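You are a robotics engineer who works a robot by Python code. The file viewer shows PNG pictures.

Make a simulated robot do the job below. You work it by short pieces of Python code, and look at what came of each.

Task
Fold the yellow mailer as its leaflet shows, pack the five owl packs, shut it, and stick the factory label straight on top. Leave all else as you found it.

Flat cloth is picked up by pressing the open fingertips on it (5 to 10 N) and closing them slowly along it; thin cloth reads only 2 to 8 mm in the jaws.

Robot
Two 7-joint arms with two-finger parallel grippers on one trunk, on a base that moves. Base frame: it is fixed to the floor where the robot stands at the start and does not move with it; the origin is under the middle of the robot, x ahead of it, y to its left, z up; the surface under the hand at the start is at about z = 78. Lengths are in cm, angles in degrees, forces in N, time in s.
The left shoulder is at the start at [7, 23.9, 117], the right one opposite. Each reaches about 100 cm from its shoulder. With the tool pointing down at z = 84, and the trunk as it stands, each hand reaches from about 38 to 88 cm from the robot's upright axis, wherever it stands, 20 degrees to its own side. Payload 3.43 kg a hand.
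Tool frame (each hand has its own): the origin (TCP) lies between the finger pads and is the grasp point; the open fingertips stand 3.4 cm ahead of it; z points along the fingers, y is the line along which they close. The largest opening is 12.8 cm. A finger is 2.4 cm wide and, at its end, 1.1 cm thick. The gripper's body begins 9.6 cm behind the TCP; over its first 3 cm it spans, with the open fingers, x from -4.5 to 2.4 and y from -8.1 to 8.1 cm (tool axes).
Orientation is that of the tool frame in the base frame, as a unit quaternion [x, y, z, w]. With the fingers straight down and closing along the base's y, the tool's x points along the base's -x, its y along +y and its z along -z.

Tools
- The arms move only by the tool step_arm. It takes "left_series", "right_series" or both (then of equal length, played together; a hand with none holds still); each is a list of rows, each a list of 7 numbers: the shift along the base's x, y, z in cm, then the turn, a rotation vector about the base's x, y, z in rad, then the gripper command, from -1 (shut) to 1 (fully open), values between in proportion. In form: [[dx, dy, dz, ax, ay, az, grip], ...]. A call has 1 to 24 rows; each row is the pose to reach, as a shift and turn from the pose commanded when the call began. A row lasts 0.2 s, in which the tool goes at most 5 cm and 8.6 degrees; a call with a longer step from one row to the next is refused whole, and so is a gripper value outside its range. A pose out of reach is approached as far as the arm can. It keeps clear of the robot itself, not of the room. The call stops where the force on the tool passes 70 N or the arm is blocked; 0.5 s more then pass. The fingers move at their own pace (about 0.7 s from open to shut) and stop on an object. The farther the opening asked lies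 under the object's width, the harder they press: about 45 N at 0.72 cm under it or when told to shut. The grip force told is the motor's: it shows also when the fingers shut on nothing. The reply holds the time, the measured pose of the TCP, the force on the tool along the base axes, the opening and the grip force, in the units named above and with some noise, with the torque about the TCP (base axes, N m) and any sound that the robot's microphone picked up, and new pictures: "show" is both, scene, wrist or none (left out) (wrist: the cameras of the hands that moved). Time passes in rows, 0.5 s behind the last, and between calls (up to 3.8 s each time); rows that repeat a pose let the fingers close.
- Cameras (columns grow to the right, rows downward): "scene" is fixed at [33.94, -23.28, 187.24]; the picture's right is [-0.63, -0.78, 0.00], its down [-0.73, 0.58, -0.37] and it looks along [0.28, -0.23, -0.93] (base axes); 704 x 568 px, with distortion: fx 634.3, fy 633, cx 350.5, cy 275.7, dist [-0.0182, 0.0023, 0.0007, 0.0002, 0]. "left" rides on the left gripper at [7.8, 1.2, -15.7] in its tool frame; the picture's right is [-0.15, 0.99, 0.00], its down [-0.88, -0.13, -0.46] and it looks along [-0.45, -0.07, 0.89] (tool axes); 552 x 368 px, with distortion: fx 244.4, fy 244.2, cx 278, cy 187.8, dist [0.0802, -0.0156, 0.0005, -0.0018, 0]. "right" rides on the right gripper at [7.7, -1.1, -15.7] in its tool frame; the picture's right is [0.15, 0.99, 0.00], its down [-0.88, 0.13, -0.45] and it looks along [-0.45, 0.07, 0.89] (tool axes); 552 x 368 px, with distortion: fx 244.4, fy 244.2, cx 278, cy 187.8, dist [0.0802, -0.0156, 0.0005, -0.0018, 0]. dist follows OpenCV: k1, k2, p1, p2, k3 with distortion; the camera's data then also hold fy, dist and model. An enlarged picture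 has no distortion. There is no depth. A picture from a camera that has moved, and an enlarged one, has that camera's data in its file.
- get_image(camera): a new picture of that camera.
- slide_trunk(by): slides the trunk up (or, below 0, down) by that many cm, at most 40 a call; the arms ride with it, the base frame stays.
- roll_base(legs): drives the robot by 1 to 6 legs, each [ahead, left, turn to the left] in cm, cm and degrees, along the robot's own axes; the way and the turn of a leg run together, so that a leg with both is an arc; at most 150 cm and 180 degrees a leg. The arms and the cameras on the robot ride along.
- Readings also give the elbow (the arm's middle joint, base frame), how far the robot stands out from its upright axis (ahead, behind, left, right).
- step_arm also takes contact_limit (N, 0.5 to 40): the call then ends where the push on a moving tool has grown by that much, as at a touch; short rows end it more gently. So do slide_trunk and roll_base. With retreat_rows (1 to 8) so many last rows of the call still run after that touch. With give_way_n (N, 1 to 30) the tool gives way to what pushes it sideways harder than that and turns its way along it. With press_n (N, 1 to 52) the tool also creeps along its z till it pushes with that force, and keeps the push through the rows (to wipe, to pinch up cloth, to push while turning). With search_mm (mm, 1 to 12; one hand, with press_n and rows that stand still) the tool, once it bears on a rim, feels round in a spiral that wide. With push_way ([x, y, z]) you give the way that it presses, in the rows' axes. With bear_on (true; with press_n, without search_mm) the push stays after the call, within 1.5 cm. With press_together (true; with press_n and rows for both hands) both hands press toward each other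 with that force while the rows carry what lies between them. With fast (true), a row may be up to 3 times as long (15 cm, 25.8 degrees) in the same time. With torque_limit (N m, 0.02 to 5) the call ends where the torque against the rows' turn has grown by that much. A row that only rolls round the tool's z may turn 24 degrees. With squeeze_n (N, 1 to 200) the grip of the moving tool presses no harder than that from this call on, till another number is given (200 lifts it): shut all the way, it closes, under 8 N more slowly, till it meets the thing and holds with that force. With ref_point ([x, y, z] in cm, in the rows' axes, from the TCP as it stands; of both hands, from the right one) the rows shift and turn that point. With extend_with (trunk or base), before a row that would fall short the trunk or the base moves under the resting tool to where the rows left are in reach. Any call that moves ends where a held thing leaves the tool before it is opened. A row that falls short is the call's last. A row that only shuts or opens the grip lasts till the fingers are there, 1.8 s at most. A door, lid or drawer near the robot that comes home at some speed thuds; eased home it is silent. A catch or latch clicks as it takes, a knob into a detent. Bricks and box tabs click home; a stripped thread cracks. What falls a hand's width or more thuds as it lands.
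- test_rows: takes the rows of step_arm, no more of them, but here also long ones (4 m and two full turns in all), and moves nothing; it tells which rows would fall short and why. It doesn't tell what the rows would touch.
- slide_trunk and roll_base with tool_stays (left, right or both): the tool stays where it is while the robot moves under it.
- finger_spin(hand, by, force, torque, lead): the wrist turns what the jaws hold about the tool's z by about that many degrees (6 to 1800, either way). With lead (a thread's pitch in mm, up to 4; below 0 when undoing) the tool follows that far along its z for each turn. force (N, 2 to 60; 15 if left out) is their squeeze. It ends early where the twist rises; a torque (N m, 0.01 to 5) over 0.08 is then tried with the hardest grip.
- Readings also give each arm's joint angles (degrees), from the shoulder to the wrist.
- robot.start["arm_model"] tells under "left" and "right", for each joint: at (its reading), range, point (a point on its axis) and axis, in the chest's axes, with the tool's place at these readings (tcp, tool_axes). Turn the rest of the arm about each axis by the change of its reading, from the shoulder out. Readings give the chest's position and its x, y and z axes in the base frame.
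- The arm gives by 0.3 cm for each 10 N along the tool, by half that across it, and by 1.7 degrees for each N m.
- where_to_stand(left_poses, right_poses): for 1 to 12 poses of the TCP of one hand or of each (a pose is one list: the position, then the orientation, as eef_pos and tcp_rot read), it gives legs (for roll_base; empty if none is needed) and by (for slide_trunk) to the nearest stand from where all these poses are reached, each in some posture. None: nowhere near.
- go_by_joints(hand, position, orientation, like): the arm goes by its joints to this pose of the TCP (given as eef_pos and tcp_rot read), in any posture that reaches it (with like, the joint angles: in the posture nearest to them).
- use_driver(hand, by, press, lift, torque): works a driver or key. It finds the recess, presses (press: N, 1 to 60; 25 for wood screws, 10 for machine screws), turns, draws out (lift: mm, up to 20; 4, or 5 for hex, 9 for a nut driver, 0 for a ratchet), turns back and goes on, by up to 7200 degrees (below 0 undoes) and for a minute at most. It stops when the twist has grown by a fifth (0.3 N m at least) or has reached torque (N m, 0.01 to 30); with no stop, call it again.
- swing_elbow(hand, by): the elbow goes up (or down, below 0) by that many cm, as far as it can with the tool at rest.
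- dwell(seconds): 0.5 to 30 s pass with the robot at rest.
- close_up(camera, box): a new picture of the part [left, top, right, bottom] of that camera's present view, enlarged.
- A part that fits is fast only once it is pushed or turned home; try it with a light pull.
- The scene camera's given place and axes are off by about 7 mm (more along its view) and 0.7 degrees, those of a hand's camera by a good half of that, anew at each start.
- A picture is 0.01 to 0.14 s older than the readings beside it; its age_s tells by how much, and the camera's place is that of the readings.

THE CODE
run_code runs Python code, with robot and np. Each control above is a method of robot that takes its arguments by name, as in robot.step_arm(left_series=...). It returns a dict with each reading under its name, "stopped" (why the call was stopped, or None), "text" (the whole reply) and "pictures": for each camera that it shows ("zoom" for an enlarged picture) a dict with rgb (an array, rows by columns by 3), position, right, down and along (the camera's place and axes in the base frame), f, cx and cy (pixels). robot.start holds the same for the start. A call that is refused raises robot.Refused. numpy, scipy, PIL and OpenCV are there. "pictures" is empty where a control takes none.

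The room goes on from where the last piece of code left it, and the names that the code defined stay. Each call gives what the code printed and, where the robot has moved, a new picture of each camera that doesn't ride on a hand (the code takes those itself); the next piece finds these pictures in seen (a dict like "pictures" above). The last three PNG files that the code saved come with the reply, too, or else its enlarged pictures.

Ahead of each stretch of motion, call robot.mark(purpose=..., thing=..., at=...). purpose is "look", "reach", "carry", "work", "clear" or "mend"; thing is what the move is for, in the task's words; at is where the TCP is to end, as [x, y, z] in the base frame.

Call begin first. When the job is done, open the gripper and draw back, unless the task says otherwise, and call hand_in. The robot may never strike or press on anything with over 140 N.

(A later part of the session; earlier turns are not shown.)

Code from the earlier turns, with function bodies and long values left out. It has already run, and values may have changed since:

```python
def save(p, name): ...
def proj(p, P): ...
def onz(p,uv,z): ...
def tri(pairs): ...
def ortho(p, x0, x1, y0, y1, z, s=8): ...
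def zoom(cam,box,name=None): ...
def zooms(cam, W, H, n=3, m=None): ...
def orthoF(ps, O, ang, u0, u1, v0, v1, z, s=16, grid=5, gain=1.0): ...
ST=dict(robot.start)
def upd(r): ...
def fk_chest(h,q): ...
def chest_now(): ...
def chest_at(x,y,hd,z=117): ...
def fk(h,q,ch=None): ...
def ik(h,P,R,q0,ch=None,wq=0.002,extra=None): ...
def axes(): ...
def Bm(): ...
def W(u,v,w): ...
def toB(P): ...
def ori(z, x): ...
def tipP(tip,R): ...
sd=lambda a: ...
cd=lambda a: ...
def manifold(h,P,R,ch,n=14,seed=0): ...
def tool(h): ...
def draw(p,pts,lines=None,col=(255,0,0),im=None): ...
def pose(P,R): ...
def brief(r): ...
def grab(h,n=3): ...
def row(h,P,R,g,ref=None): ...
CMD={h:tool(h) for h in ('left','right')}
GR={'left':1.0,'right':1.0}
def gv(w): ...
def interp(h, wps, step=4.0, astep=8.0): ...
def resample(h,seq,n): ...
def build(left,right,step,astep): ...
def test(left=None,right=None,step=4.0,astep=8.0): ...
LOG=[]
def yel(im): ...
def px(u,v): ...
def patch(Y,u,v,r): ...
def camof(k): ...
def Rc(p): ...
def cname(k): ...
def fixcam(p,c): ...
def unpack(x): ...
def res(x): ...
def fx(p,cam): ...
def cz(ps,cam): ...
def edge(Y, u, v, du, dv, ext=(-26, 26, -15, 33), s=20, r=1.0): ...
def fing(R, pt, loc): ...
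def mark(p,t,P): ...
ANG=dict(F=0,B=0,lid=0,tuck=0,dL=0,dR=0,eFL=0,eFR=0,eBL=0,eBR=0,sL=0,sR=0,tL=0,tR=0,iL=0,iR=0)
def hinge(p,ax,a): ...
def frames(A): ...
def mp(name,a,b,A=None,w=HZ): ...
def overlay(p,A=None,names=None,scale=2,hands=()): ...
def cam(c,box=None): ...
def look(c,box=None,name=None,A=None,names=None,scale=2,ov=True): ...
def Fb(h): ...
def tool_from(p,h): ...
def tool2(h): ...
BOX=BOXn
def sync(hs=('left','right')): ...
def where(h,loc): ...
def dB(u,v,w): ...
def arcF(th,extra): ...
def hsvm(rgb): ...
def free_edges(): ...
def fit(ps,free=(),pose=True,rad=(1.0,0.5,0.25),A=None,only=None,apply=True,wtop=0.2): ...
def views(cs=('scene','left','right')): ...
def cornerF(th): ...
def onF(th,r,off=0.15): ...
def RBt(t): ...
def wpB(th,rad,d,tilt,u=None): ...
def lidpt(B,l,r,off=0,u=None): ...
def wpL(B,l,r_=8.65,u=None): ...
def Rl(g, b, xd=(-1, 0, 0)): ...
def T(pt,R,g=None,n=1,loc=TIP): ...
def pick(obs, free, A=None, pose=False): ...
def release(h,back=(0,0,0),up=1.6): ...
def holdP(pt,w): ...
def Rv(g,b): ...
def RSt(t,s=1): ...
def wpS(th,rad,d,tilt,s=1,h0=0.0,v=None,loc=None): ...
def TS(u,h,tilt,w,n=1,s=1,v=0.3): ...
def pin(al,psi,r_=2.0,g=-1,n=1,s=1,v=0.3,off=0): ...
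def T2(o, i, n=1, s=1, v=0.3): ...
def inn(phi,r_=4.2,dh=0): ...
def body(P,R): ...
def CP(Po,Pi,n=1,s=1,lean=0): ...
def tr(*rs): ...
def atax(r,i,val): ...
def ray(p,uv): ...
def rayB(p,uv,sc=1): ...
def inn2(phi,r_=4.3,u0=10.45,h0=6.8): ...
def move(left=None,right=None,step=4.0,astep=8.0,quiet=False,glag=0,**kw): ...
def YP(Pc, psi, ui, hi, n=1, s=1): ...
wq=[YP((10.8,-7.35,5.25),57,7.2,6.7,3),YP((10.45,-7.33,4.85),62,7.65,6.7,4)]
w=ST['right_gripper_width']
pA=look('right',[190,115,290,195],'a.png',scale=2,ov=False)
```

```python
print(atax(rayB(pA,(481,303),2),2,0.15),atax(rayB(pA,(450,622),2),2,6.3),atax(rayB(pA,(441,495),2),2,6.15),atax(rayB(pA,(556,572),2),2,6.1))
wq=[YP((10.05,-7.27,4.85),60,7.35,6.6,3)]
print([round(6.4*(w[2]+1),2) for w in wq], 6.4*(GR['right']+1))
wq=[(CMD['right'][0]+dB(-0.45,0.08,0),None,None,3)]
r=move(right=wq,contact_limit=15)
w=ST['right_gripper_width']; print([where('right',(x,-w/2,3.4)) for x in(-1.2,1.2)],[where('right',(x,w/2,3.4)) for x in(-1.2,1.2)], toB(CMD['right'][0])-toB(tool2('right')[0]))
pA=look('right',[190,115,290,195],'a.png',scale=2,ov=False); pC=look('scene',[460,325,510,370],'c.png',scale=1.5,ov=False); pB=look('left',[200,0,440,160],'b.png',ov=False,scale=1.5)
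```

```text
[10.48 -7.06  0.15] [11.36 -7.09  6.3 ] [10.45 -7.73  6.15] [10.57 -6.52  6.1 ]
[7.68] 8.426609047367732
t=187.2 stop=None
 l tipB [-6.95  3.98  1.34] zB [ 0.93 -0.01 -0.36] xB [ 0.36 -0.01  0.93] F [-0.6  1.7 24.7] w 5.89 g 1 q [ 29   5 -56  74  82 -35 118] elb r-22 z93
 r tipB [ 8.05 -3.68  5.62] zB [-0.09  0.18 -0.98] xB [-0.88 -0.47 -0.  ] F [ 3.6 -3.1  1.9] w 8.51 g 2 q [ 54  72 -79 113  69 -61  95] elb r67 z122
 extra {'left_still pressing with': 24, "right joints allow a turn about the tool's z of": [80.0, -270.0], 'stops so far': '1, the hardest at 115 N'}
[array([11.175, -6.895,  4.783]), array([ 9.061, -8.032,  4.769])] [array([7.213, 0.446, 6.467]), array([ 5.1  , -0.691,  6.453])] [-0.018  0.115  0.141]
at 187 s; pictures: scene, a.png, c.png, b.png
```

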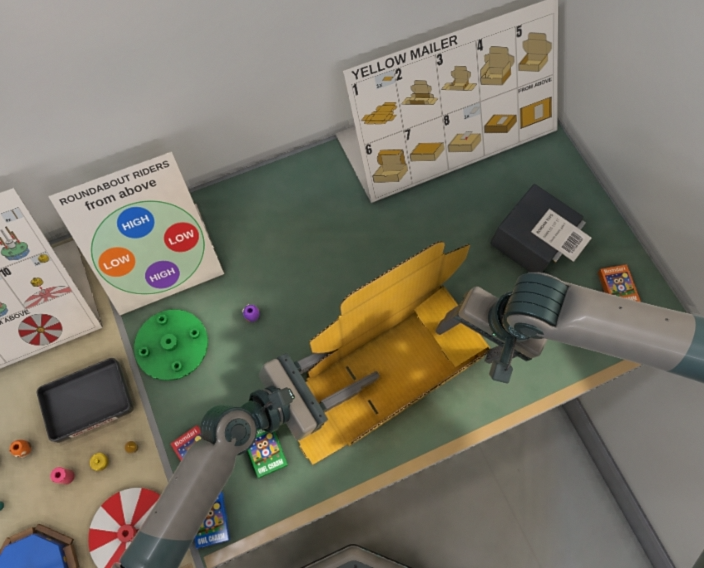

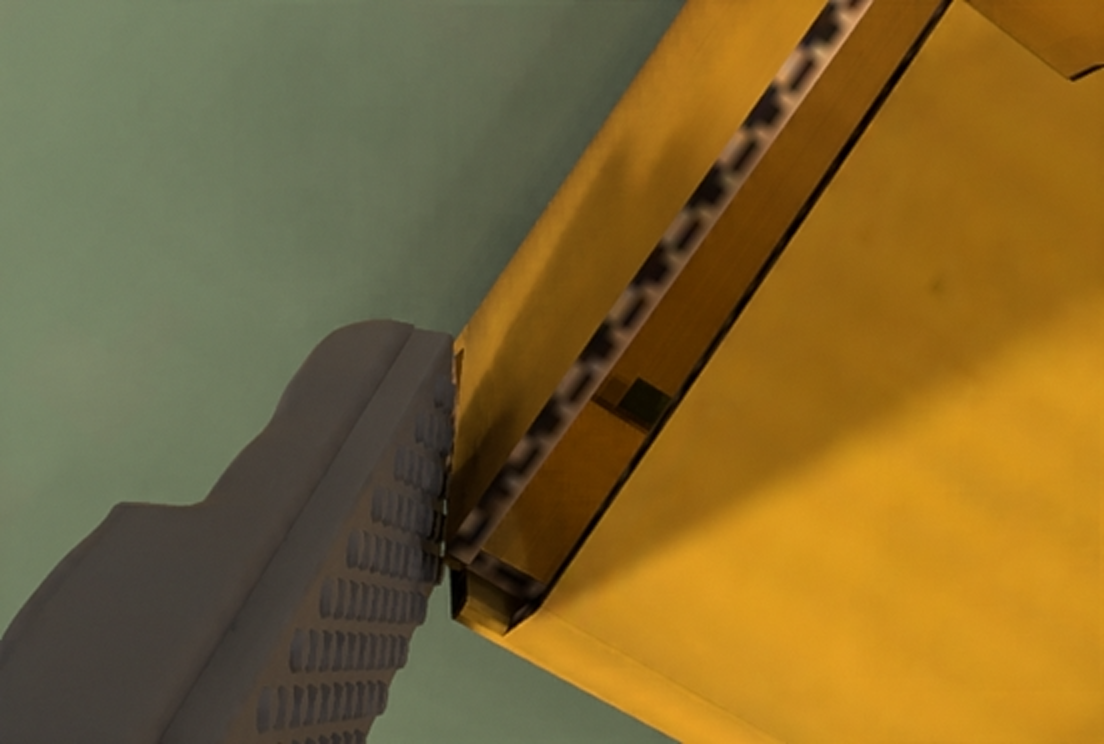

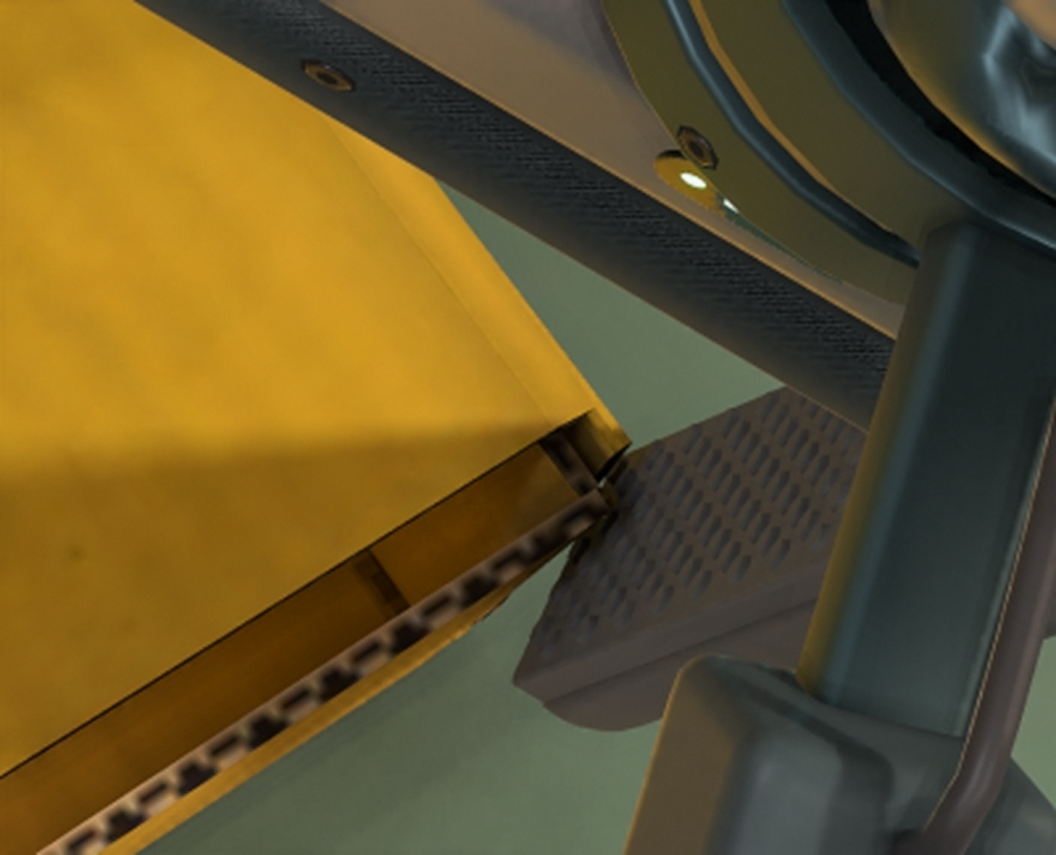

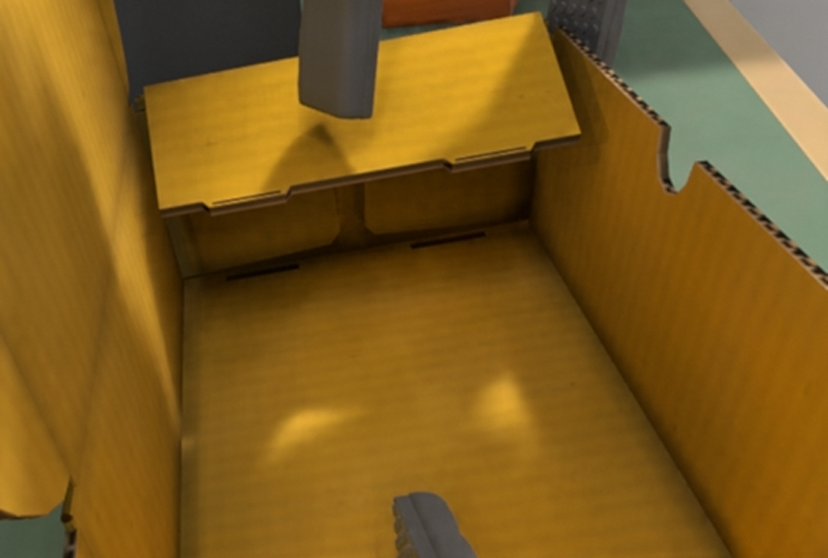

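```python
wq=[YP((10.25,-7.32,4.7),58,7.2,5.7,3),YP((10.45,-7.25,4.35),53,7.2,4.7,4),YP((10.62,-7.15,3.6),48,7.6,3.6,5)]
print([round(6.4*(w[2]+1),2) for w in wq])
mark('work','right inner wall of the yellow mailer',wq[-1][0])
r=move(right=wq,contact_limit=15,glag=1.2)
def rep():
    w=ST['right_gripper_width']; print([where('right',(x,-w/2,3.4)) for x in(-1.2,1.2)],[where('right',(x,w/2,3.4)) for x in(-1.2,1.2)], toB(CMD['right'][0])-toB(tool2('right')[0]))
rep()
pA=look('right',[200,100,330,205],'a.png',scale=2,ov=False); pC=look('scene',[440,305,520,375],'c.png',scale=1.5,ov=False); pB=look('left',[200,0,440,160],'b.png',ov=False,scale=1.5)
```

```text
[7.74, 7.0, 5.85]
t=190.5 stop=None
 l tipB [-6.95  3.98  1.35] zB [ 0.93 -0.01 -0.36] xB [ 0.36 -0.02  0.93] F [-0.4  1.6 23.7] w 5.89 g 1 q [ 29   5 -57  74  82 -35 118] elb r-22 z93
 r tipB [ 8.39 -5.11  3.37] zB [ 0.01 -0.01 -1.  ] xB [-0.74 -0.68  0.  ] F [ 1.1 -3.6  1.2] w 5.86 g 2 q [ 57  66 -82 108  70 -74  82] elb r65 z120
 extra {'left_still pressing with': 24, "right joints allow a turn about the tool's z of": [90.0, -260.0], 'stops so far': '1, the hardest at 115 N'}
[array([11.319, -6.372,  3.499]), array([ 9.549, -7.993,  3.505])] [array([ 7.363, -2.05 ,  3.406]), array([ 5.593, -3.67 ,  3.412])] [ 0.238 -0.002  0.145]
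at 191 s; pictures: scene, a.png, c.png, b.png
```

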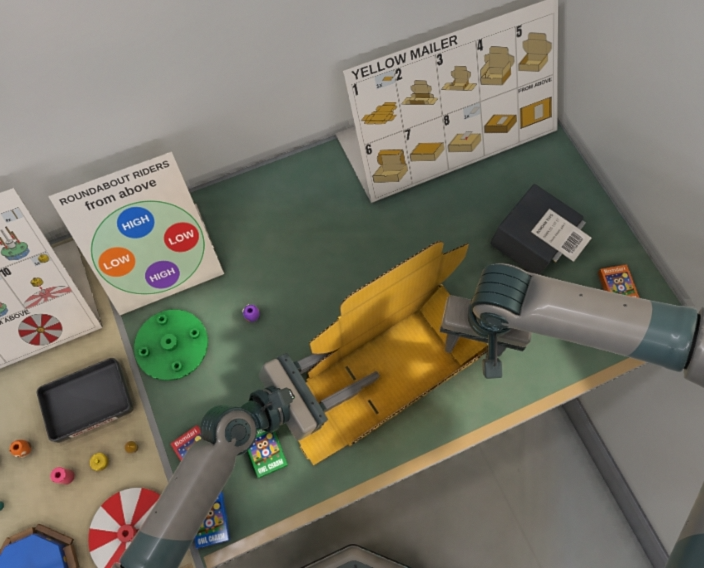

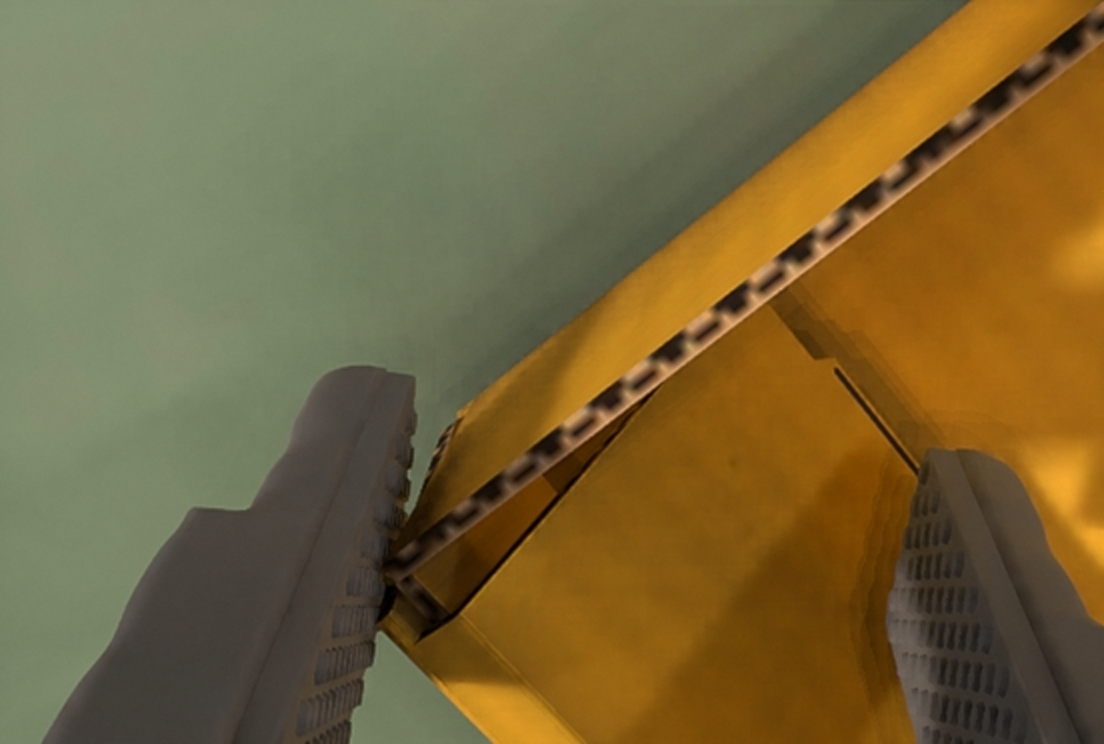

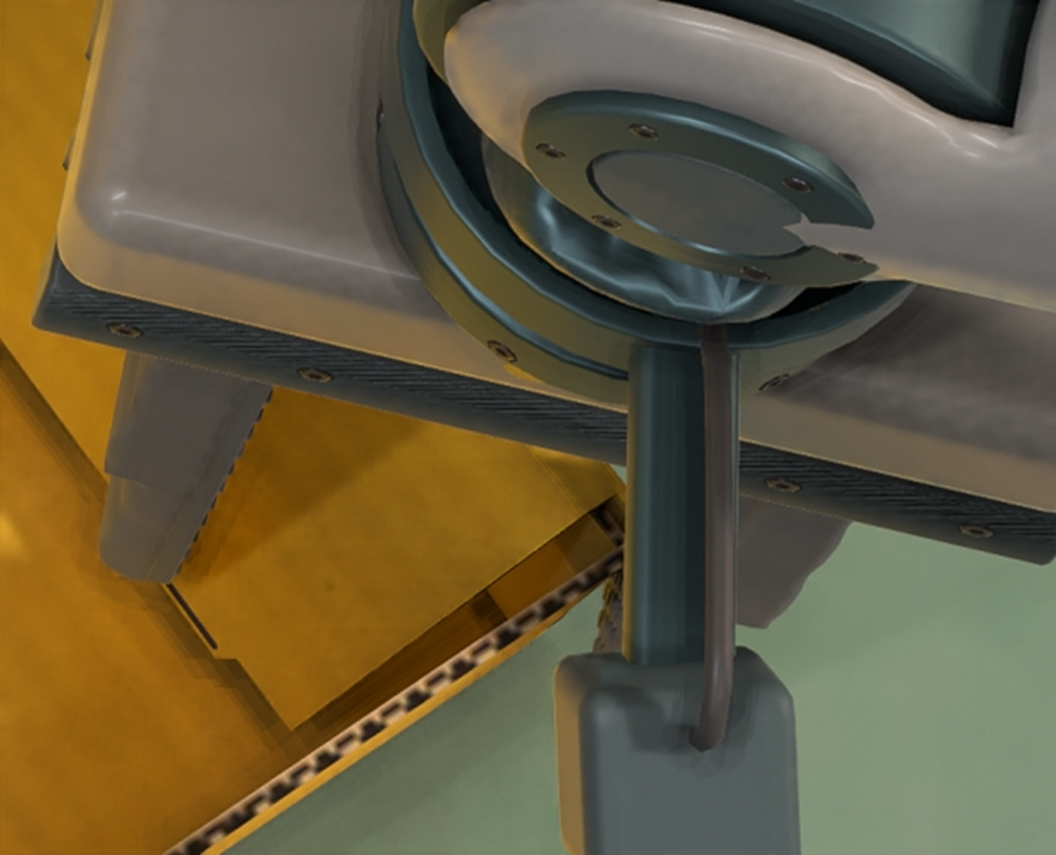

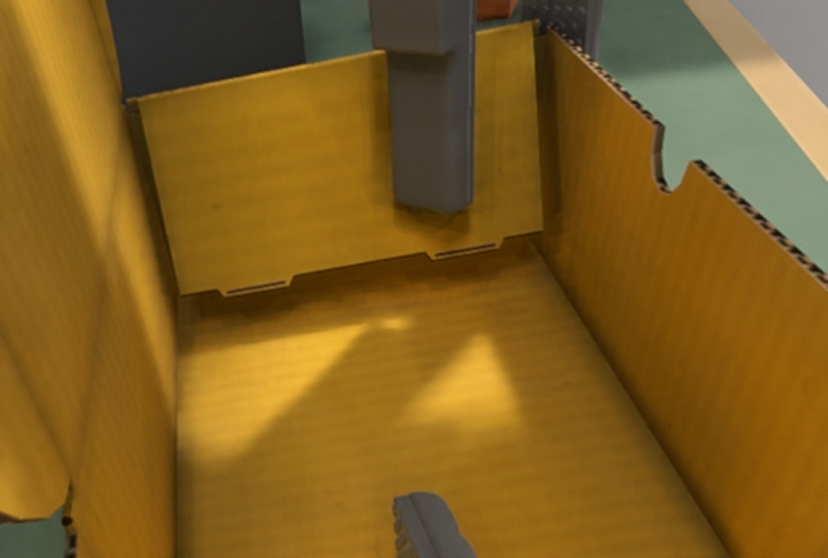

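```python
def YI(ui,vi,h,psi,n=1,uo=10.92,vc=-6.82,s=1):
    w=(uo-ui+2.4*sd(psi))/cd(psi)
    if vi-w*sd(psi)-2.4*cd(psi)<vc: w=(uo-ui)*cd(psi)+(vi-vc)*sd(psi)
    Pc=(ui+w*cd(psi)-1.2*sd(psi),vi-w*sd(psi)-1.2*cd(psi),h)
    return YP(Pc,psi,ui,h,n,s)
wq=[YI(7.55,-2.05,3.5,40,2),YI(7.65,-2.0,3.45,30,2),YI(7.8,-1.8,3.35,20,2),YI(8.0,-1.5,3.25,10,2),YI(8.3,-1.2,3.1,0,3)]
print([round(6.4*(w[2]+1),2) for w in wq])
r=move(right=wq,contact_limit=15,glag=1.2)
rep()
pA=look('right',[220,60,380,230],'a.png',scale=2,ov=False); pC=look('scene',[420,285,520,375],'c.png',scale=1.5,ov=False); pB=look('left',[200,0,440,160],'b.png',ov=False,scale=1.5)
```

```text
[5.65, 5.16, 4.19, 3.39, 2.62]
t=192.6 stop=stopped in row 8 (right hand): the force on the tool changed by as much as was asked; the commanded pose now lies on the row's line, as far along as the tool got
 l tipB [-7.16  4.13  1.46] zB [ 0.93 -0.01 -0.36] xB [ 0.36 -0.01  0.93] F [-1.1  2.6 25.3] w 5.92 g 1 q [ 29   5 -57  75  81 -35 119] elb r-22 z93
 r tipB [ 9.55 -3.81  3.05] zB [ 0.01 -0.01 -1.  ] xB [-0.36 -0.93  0.01] F [ 5.3 -0.6 -0.6] w 3.92 g 4 q [ 60  65 -85 105  71 -73  54] elb r64 z120
 extra {'left_still pressing with': 24, "right joints allow a turn about the tool's z of": [120.0, -230.0], 'stops so far': '1, the hardest at 115 N', 'stopped in row 8 (right hand)': "the force on the tool changed by as much as was asked; the commanded pose now lies on the row's line, as far along as the tool got"}
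[array([11.794, -3.385,  3.084]), array([10.941, -5.628,  3.102])] [array([ 8.131, -1.992,  3.013]), array([ 7.277, -4.235,  3.03 ])] [0. 0. 0.]
at 193 s; pictures: scene, a.png, c.png, b.png
```

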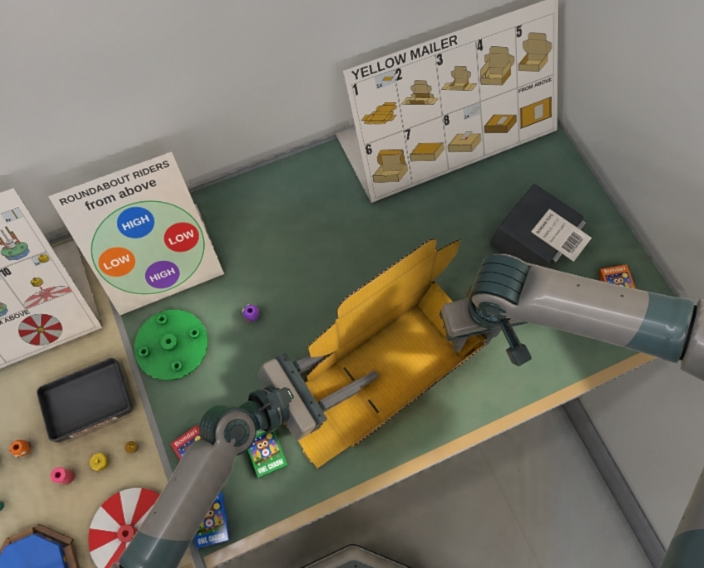

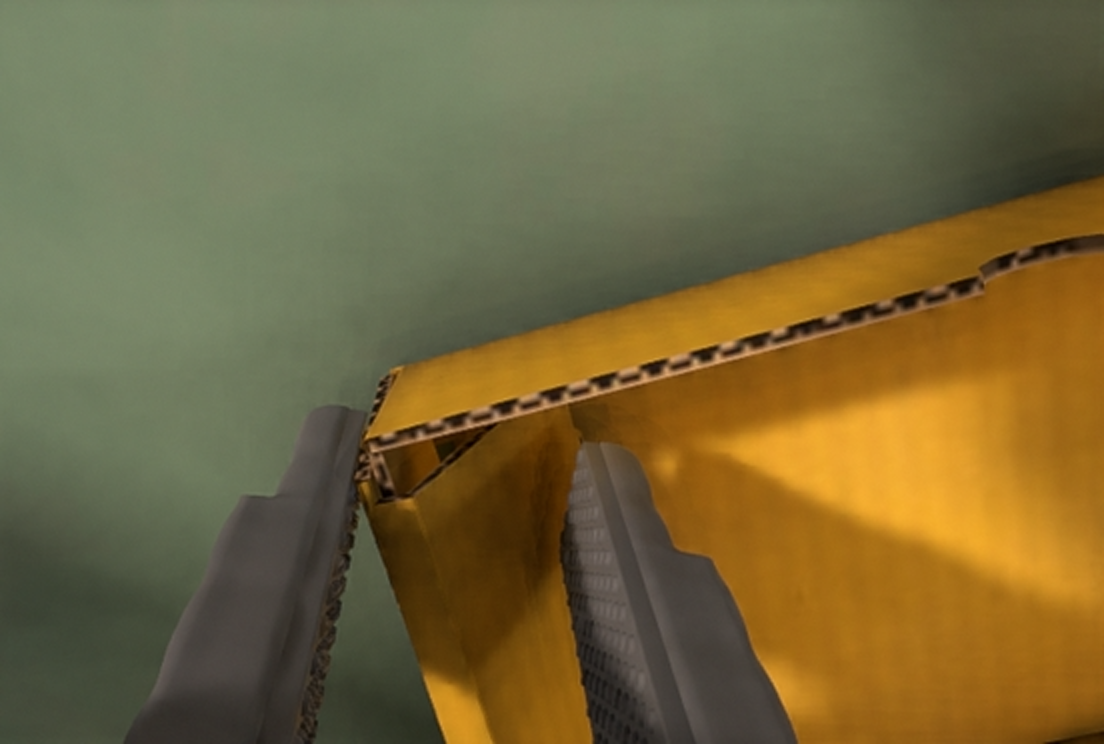

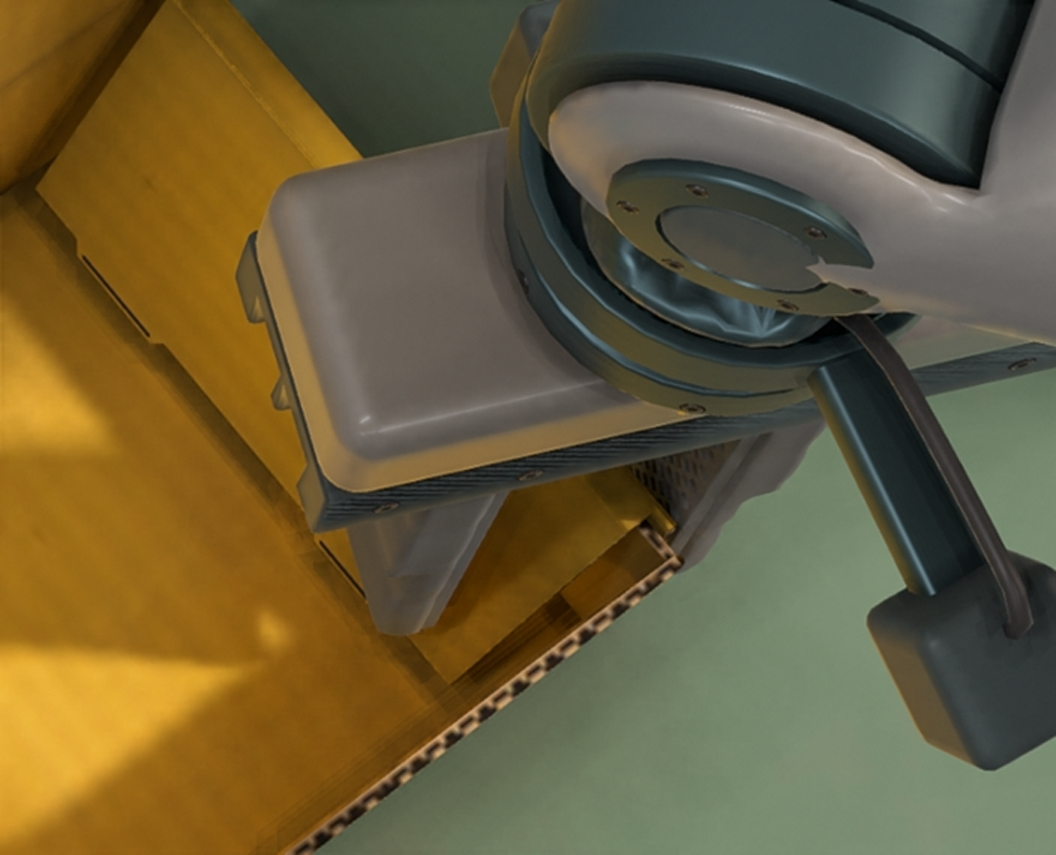

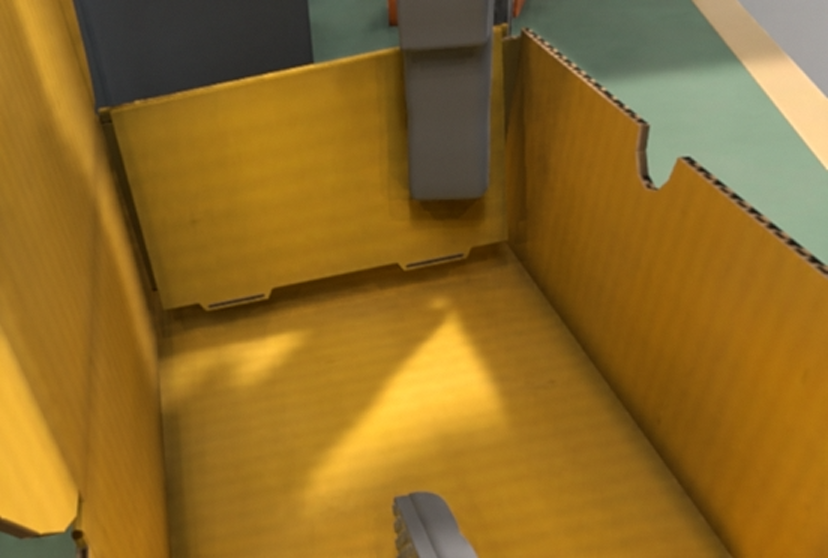

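```python
print('wall bottom front',atax(rayB(pA,(390,371),2),2,0.15),'F base line',atax(rayB(pA,(402,367),2),2,0.1),atax(rayB(pA,(1100,179),2),2,0.1))
print('wall top',atax(rayB(pA,(357,481),2),2,6.3),'F top',atax(rayB(pA,(370,440),2),2,6.2),atax(rayB(pA,(980,277),2),2,6.2))
a=atax(rayB(pA,(402,367),2),2,0.1); b=atax(rayB(pA,(1100,179),2),2,0.1); da=np.degrees(np.arctan2(a[1]-b[1],a[0]-b[0])); print(da)
c=atax(rayB(pA,(390,371),2),2,0.15); Pw=W(*c); BOX['ang']+=da; BOX['O']=BOX['O']+(Pw-W(10.85,-6.8,0.15))*[1,1,0]
ANG.update(F=85,tR=85,iR=57,sR=89)
look('right',None,'a.png'); look('left',None,'b.png'); look('scene',[290,230,520,480],'c.png',scale=1.5); rep(); print(BOX)
```

```text
wall bottom front [10.94 -5.41  0.15] F base line [10.68 -5.43  0.1 ] [-3.31 -6.18  0.1 ]
wall top [11.01 -5.44  6.3 ] F top [10.66 -6.03  6.2 ] [ 1.39 -6.58  6.2 ]
3.0686732257813643
[array([11.811, -4.823,  3.084]), array([10.839, -7.018,  3.102])] [array([ 8.228, -3.236,  3.013]), array([ 7.255, -5.43 ,  3.03 ])] [0. 0. 0.]
{'O': array([ 49.572, -49.851,  78.   ]), 'ang': np.float64(-2.5977855410600745)}
at 193 s; pictures: a.png, b.png, c.png
```

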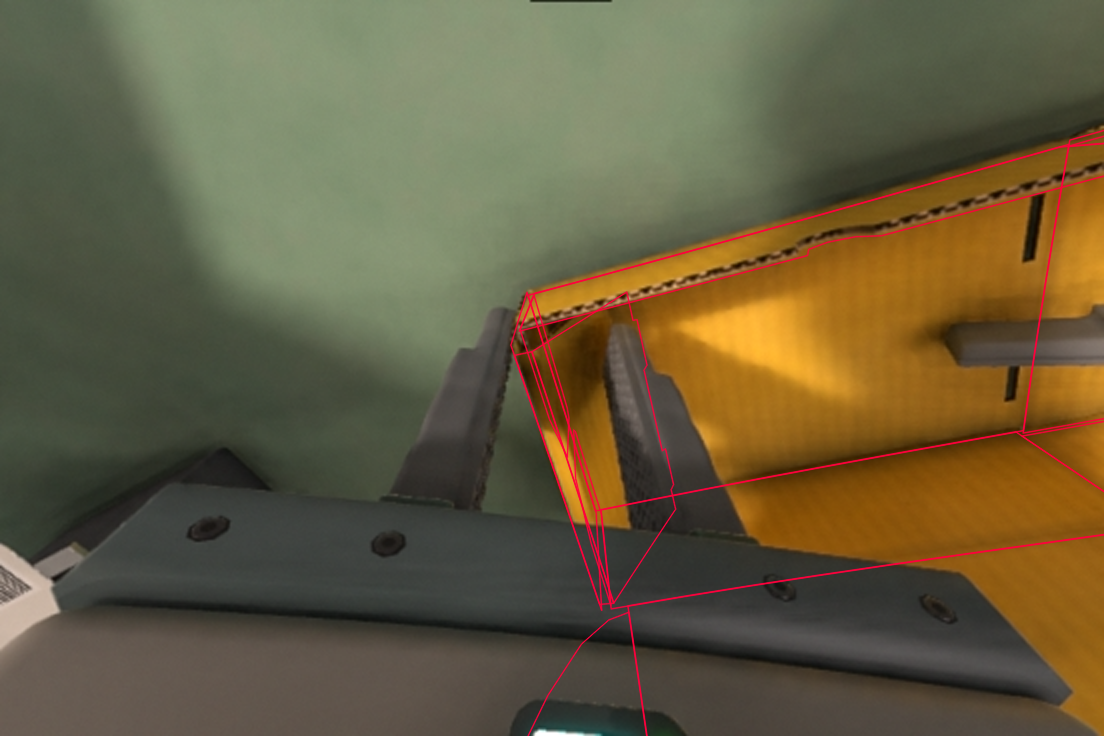

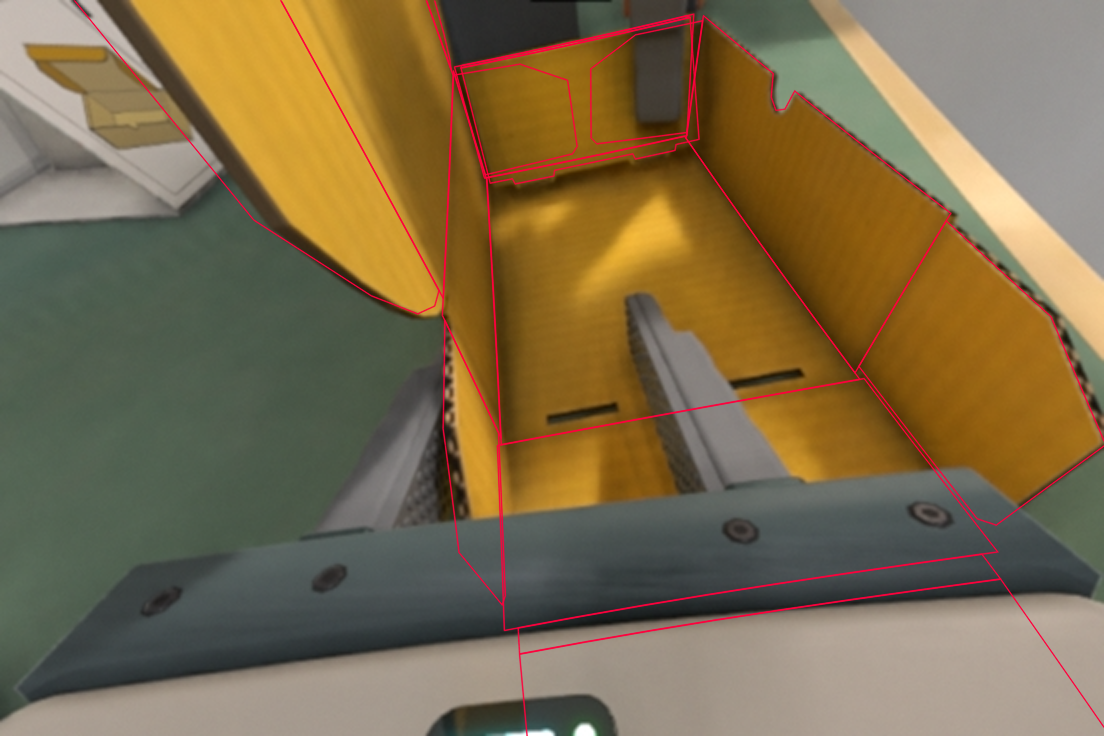

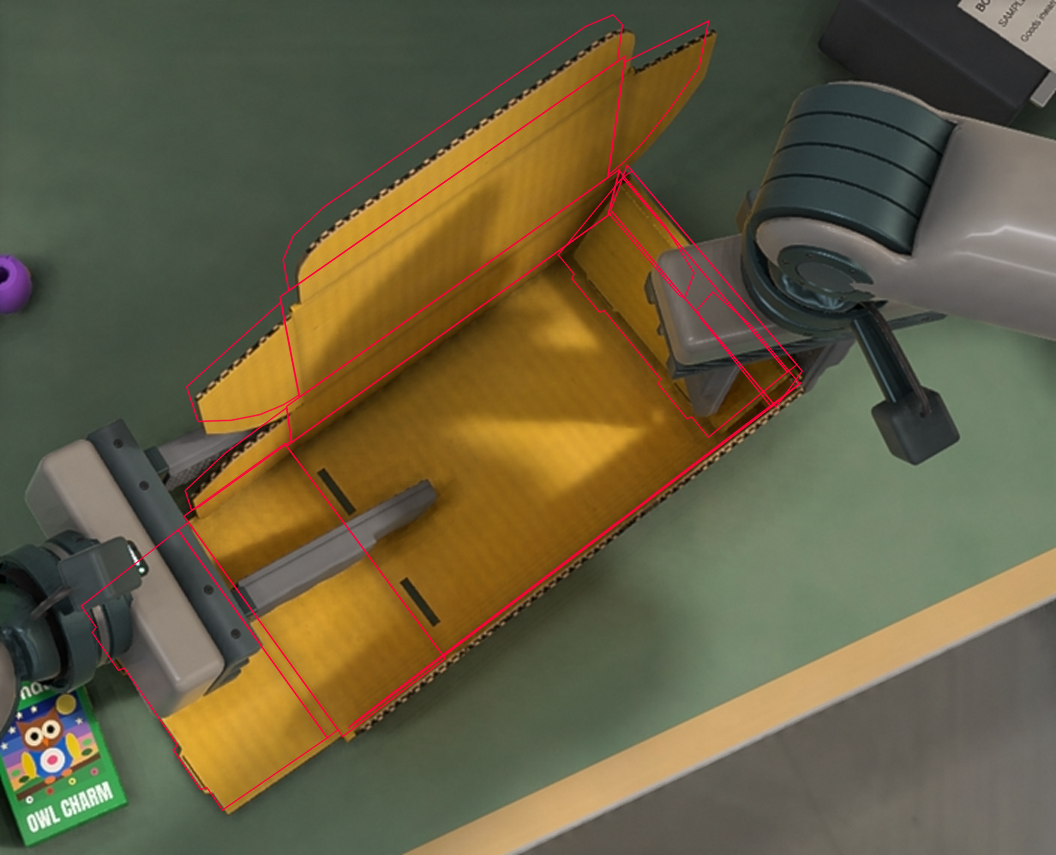

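```python
sync(['right']); P0,R0=CMD['right']; w0=ST['right_gripper_width']; GR['right']=gv(w0)
Oc=P0+R0@np.array([0,-w0/2,3.4])
def PW(w,dh,g=None,n=3): return (Oc+[0,0,dh]-R0@np.array([0,-w/2,3.4]),R0,gv(g or w),n)
wq=[PW(3.15,-0.45),PW(2.5,-0.55),PW(1.95,-0.4,None,3),PW(1.9,-0.4,1.5,2)]
mark('work','right inner wall of the yellow mailer',wq[-1][0])
r=move(right=wq,contact_limit=25,glag=1.2,squeeze_n=40)
rep()
pA=look('right',[220,60,380,230],'a.png',scale=2,ov=False); pC=look('scene',[420,285,520,375],'c.png',scale=1.5,ov=False); pB=look('left',[220,0,380,110],'b.png',ov=False,scale=2)
```

```text
t=195.5 stop=None
 l tipB [-6.7   3.66  1.45] zB [ 0.93 -0.06 -0.36] xB [ 0.36 -0.03  0.93] F [-2.5  2.9 23.4] w 5.91 g 2 q [ 29   5 -57  75  81 -35 119] elb r-22 z93
 r tipB [10.26 -5.5   3.15] zB [ 0.01 -0.01 -1.  ] xB [-0.4  -0.92  0.  ] F [ 3.9 -1.2  5.5] w 1.88 g 26 q [ 59  66 -85 105  71 -72  52] elb r65 z120
 extra {'left_still pressing with': 24, "right joints allow a turn about the tool's z of": [120.0, -230.0], 'stops so far': '1, the hardest at 115 N'}
[array([11.882, -4.867,  3.044]), array([10.923, -7.067,  3.04 ])] [array([10.158, -4.116,  3.021]), array([ 9.199, -6.316,  3.017])] [-0.091  0.092 -0.355]
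at 196 s; pictures: scene, a.png, c.png, b.png
```

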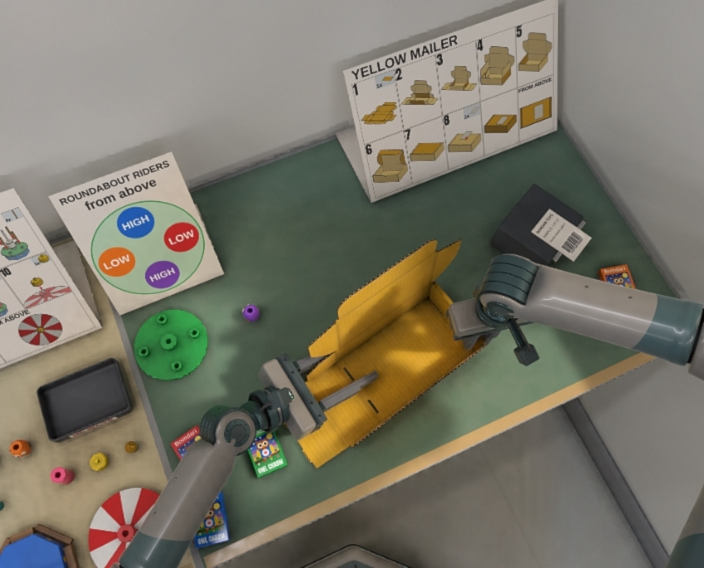

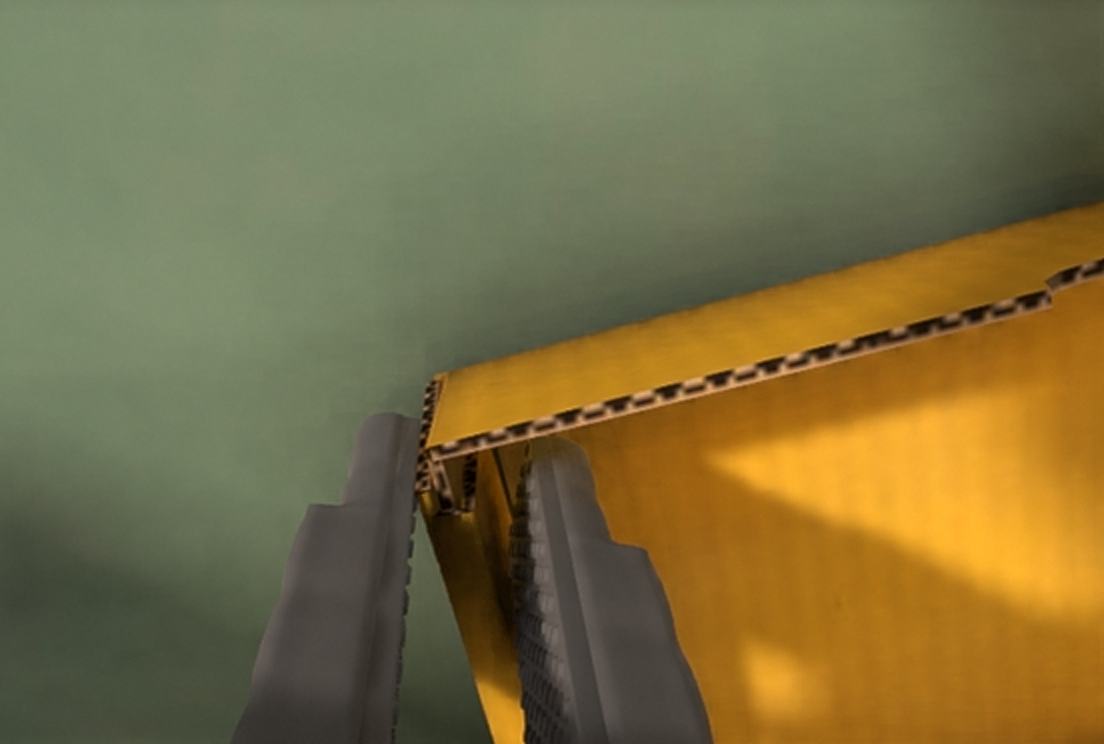

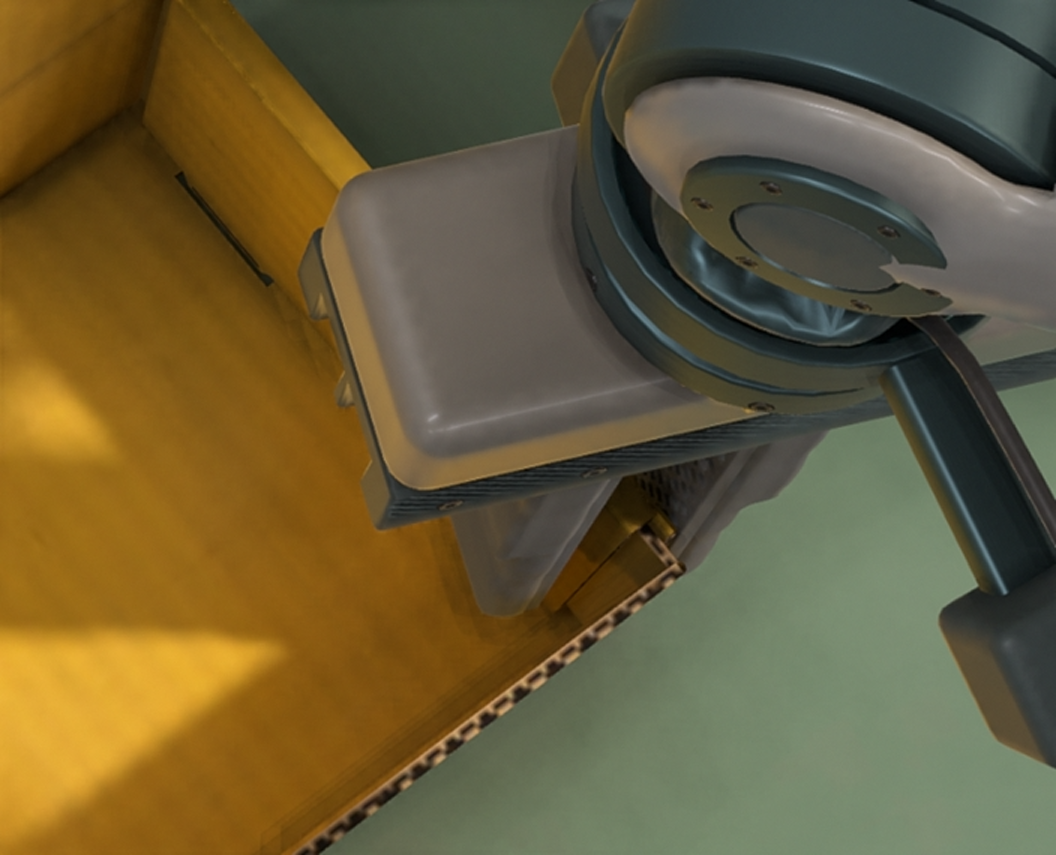

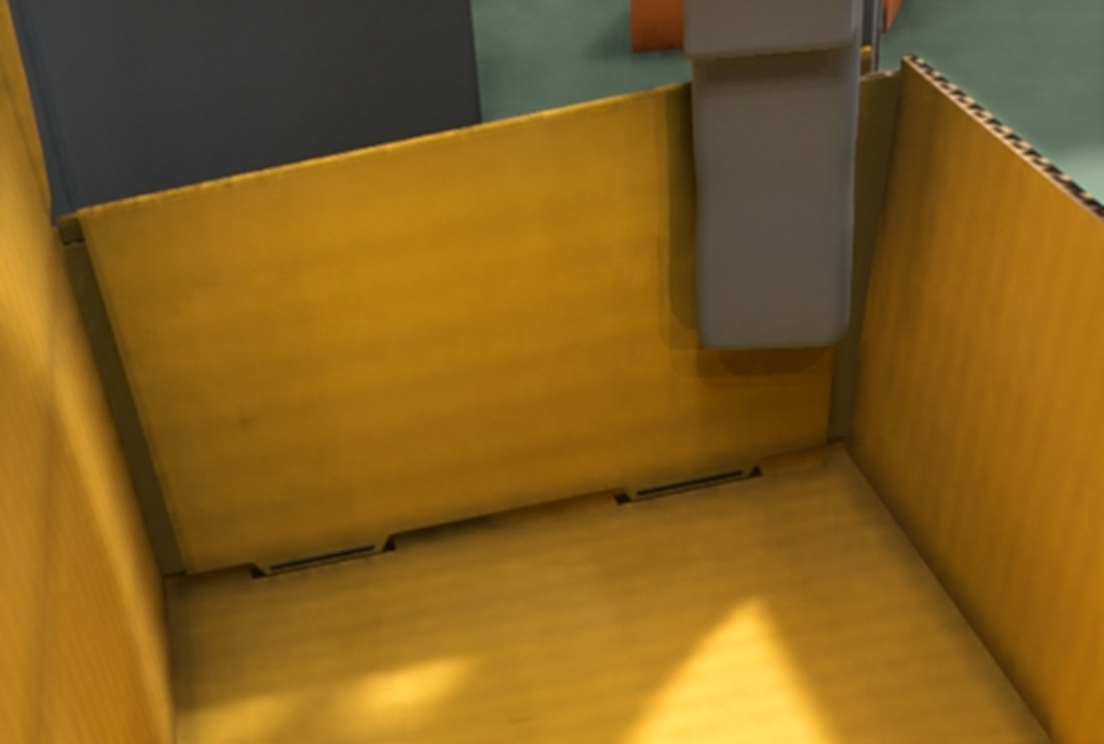

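```python
print(LOG[-1][-700:])
pB=look('left',[250,65,290,92],'b.png',ov=False,scale=2); pC=look('scene',[425,295,455,320],'c.png',scale=1.5,ov=False); pA=look('right',[265,140,315,190],'a.png',scale=2,ov=False)
```

```text
.8]
left_elbow: [41.39, 11.95, 93.23]
right_eef_pos: [43.64, -59.81, 84.55]
right_tcp_rot: [0.225, 0.974, -0.006, -0.002]
right_contact_force: [-1.4, -3.8, 5.5]
right_moment: [0.21, -0.09, 0.48]
right_gripper_width: 1.88
right_grip_force: 26.1
right_joint angles: [59.3, 66.4, -84.9, 105.1, 71.1, -71.8, 52.3]
right_elbow: [13.72, -70.62, 119.86]
right joints allow a turn about the tool's z of: [120.0, -230.0]
trunk travel left (down, up): [-78.0, 16.0]
robot x, y, heading: [6.67, -4.38, -15.4]
stands out: [60.2, 29.9, 33.2, 69.5]
chest position: [6.71, -4.55, 129.94]
chest axes: [[0.9648, -0.2629, -0.0013], [0.263, 0.9648, 0.0009], [0.0011, -0.0012, 1.0]]
stops so far: 1, the hardest at 115 N
at 196 s; pictures: b.png, c.png, a.png
```

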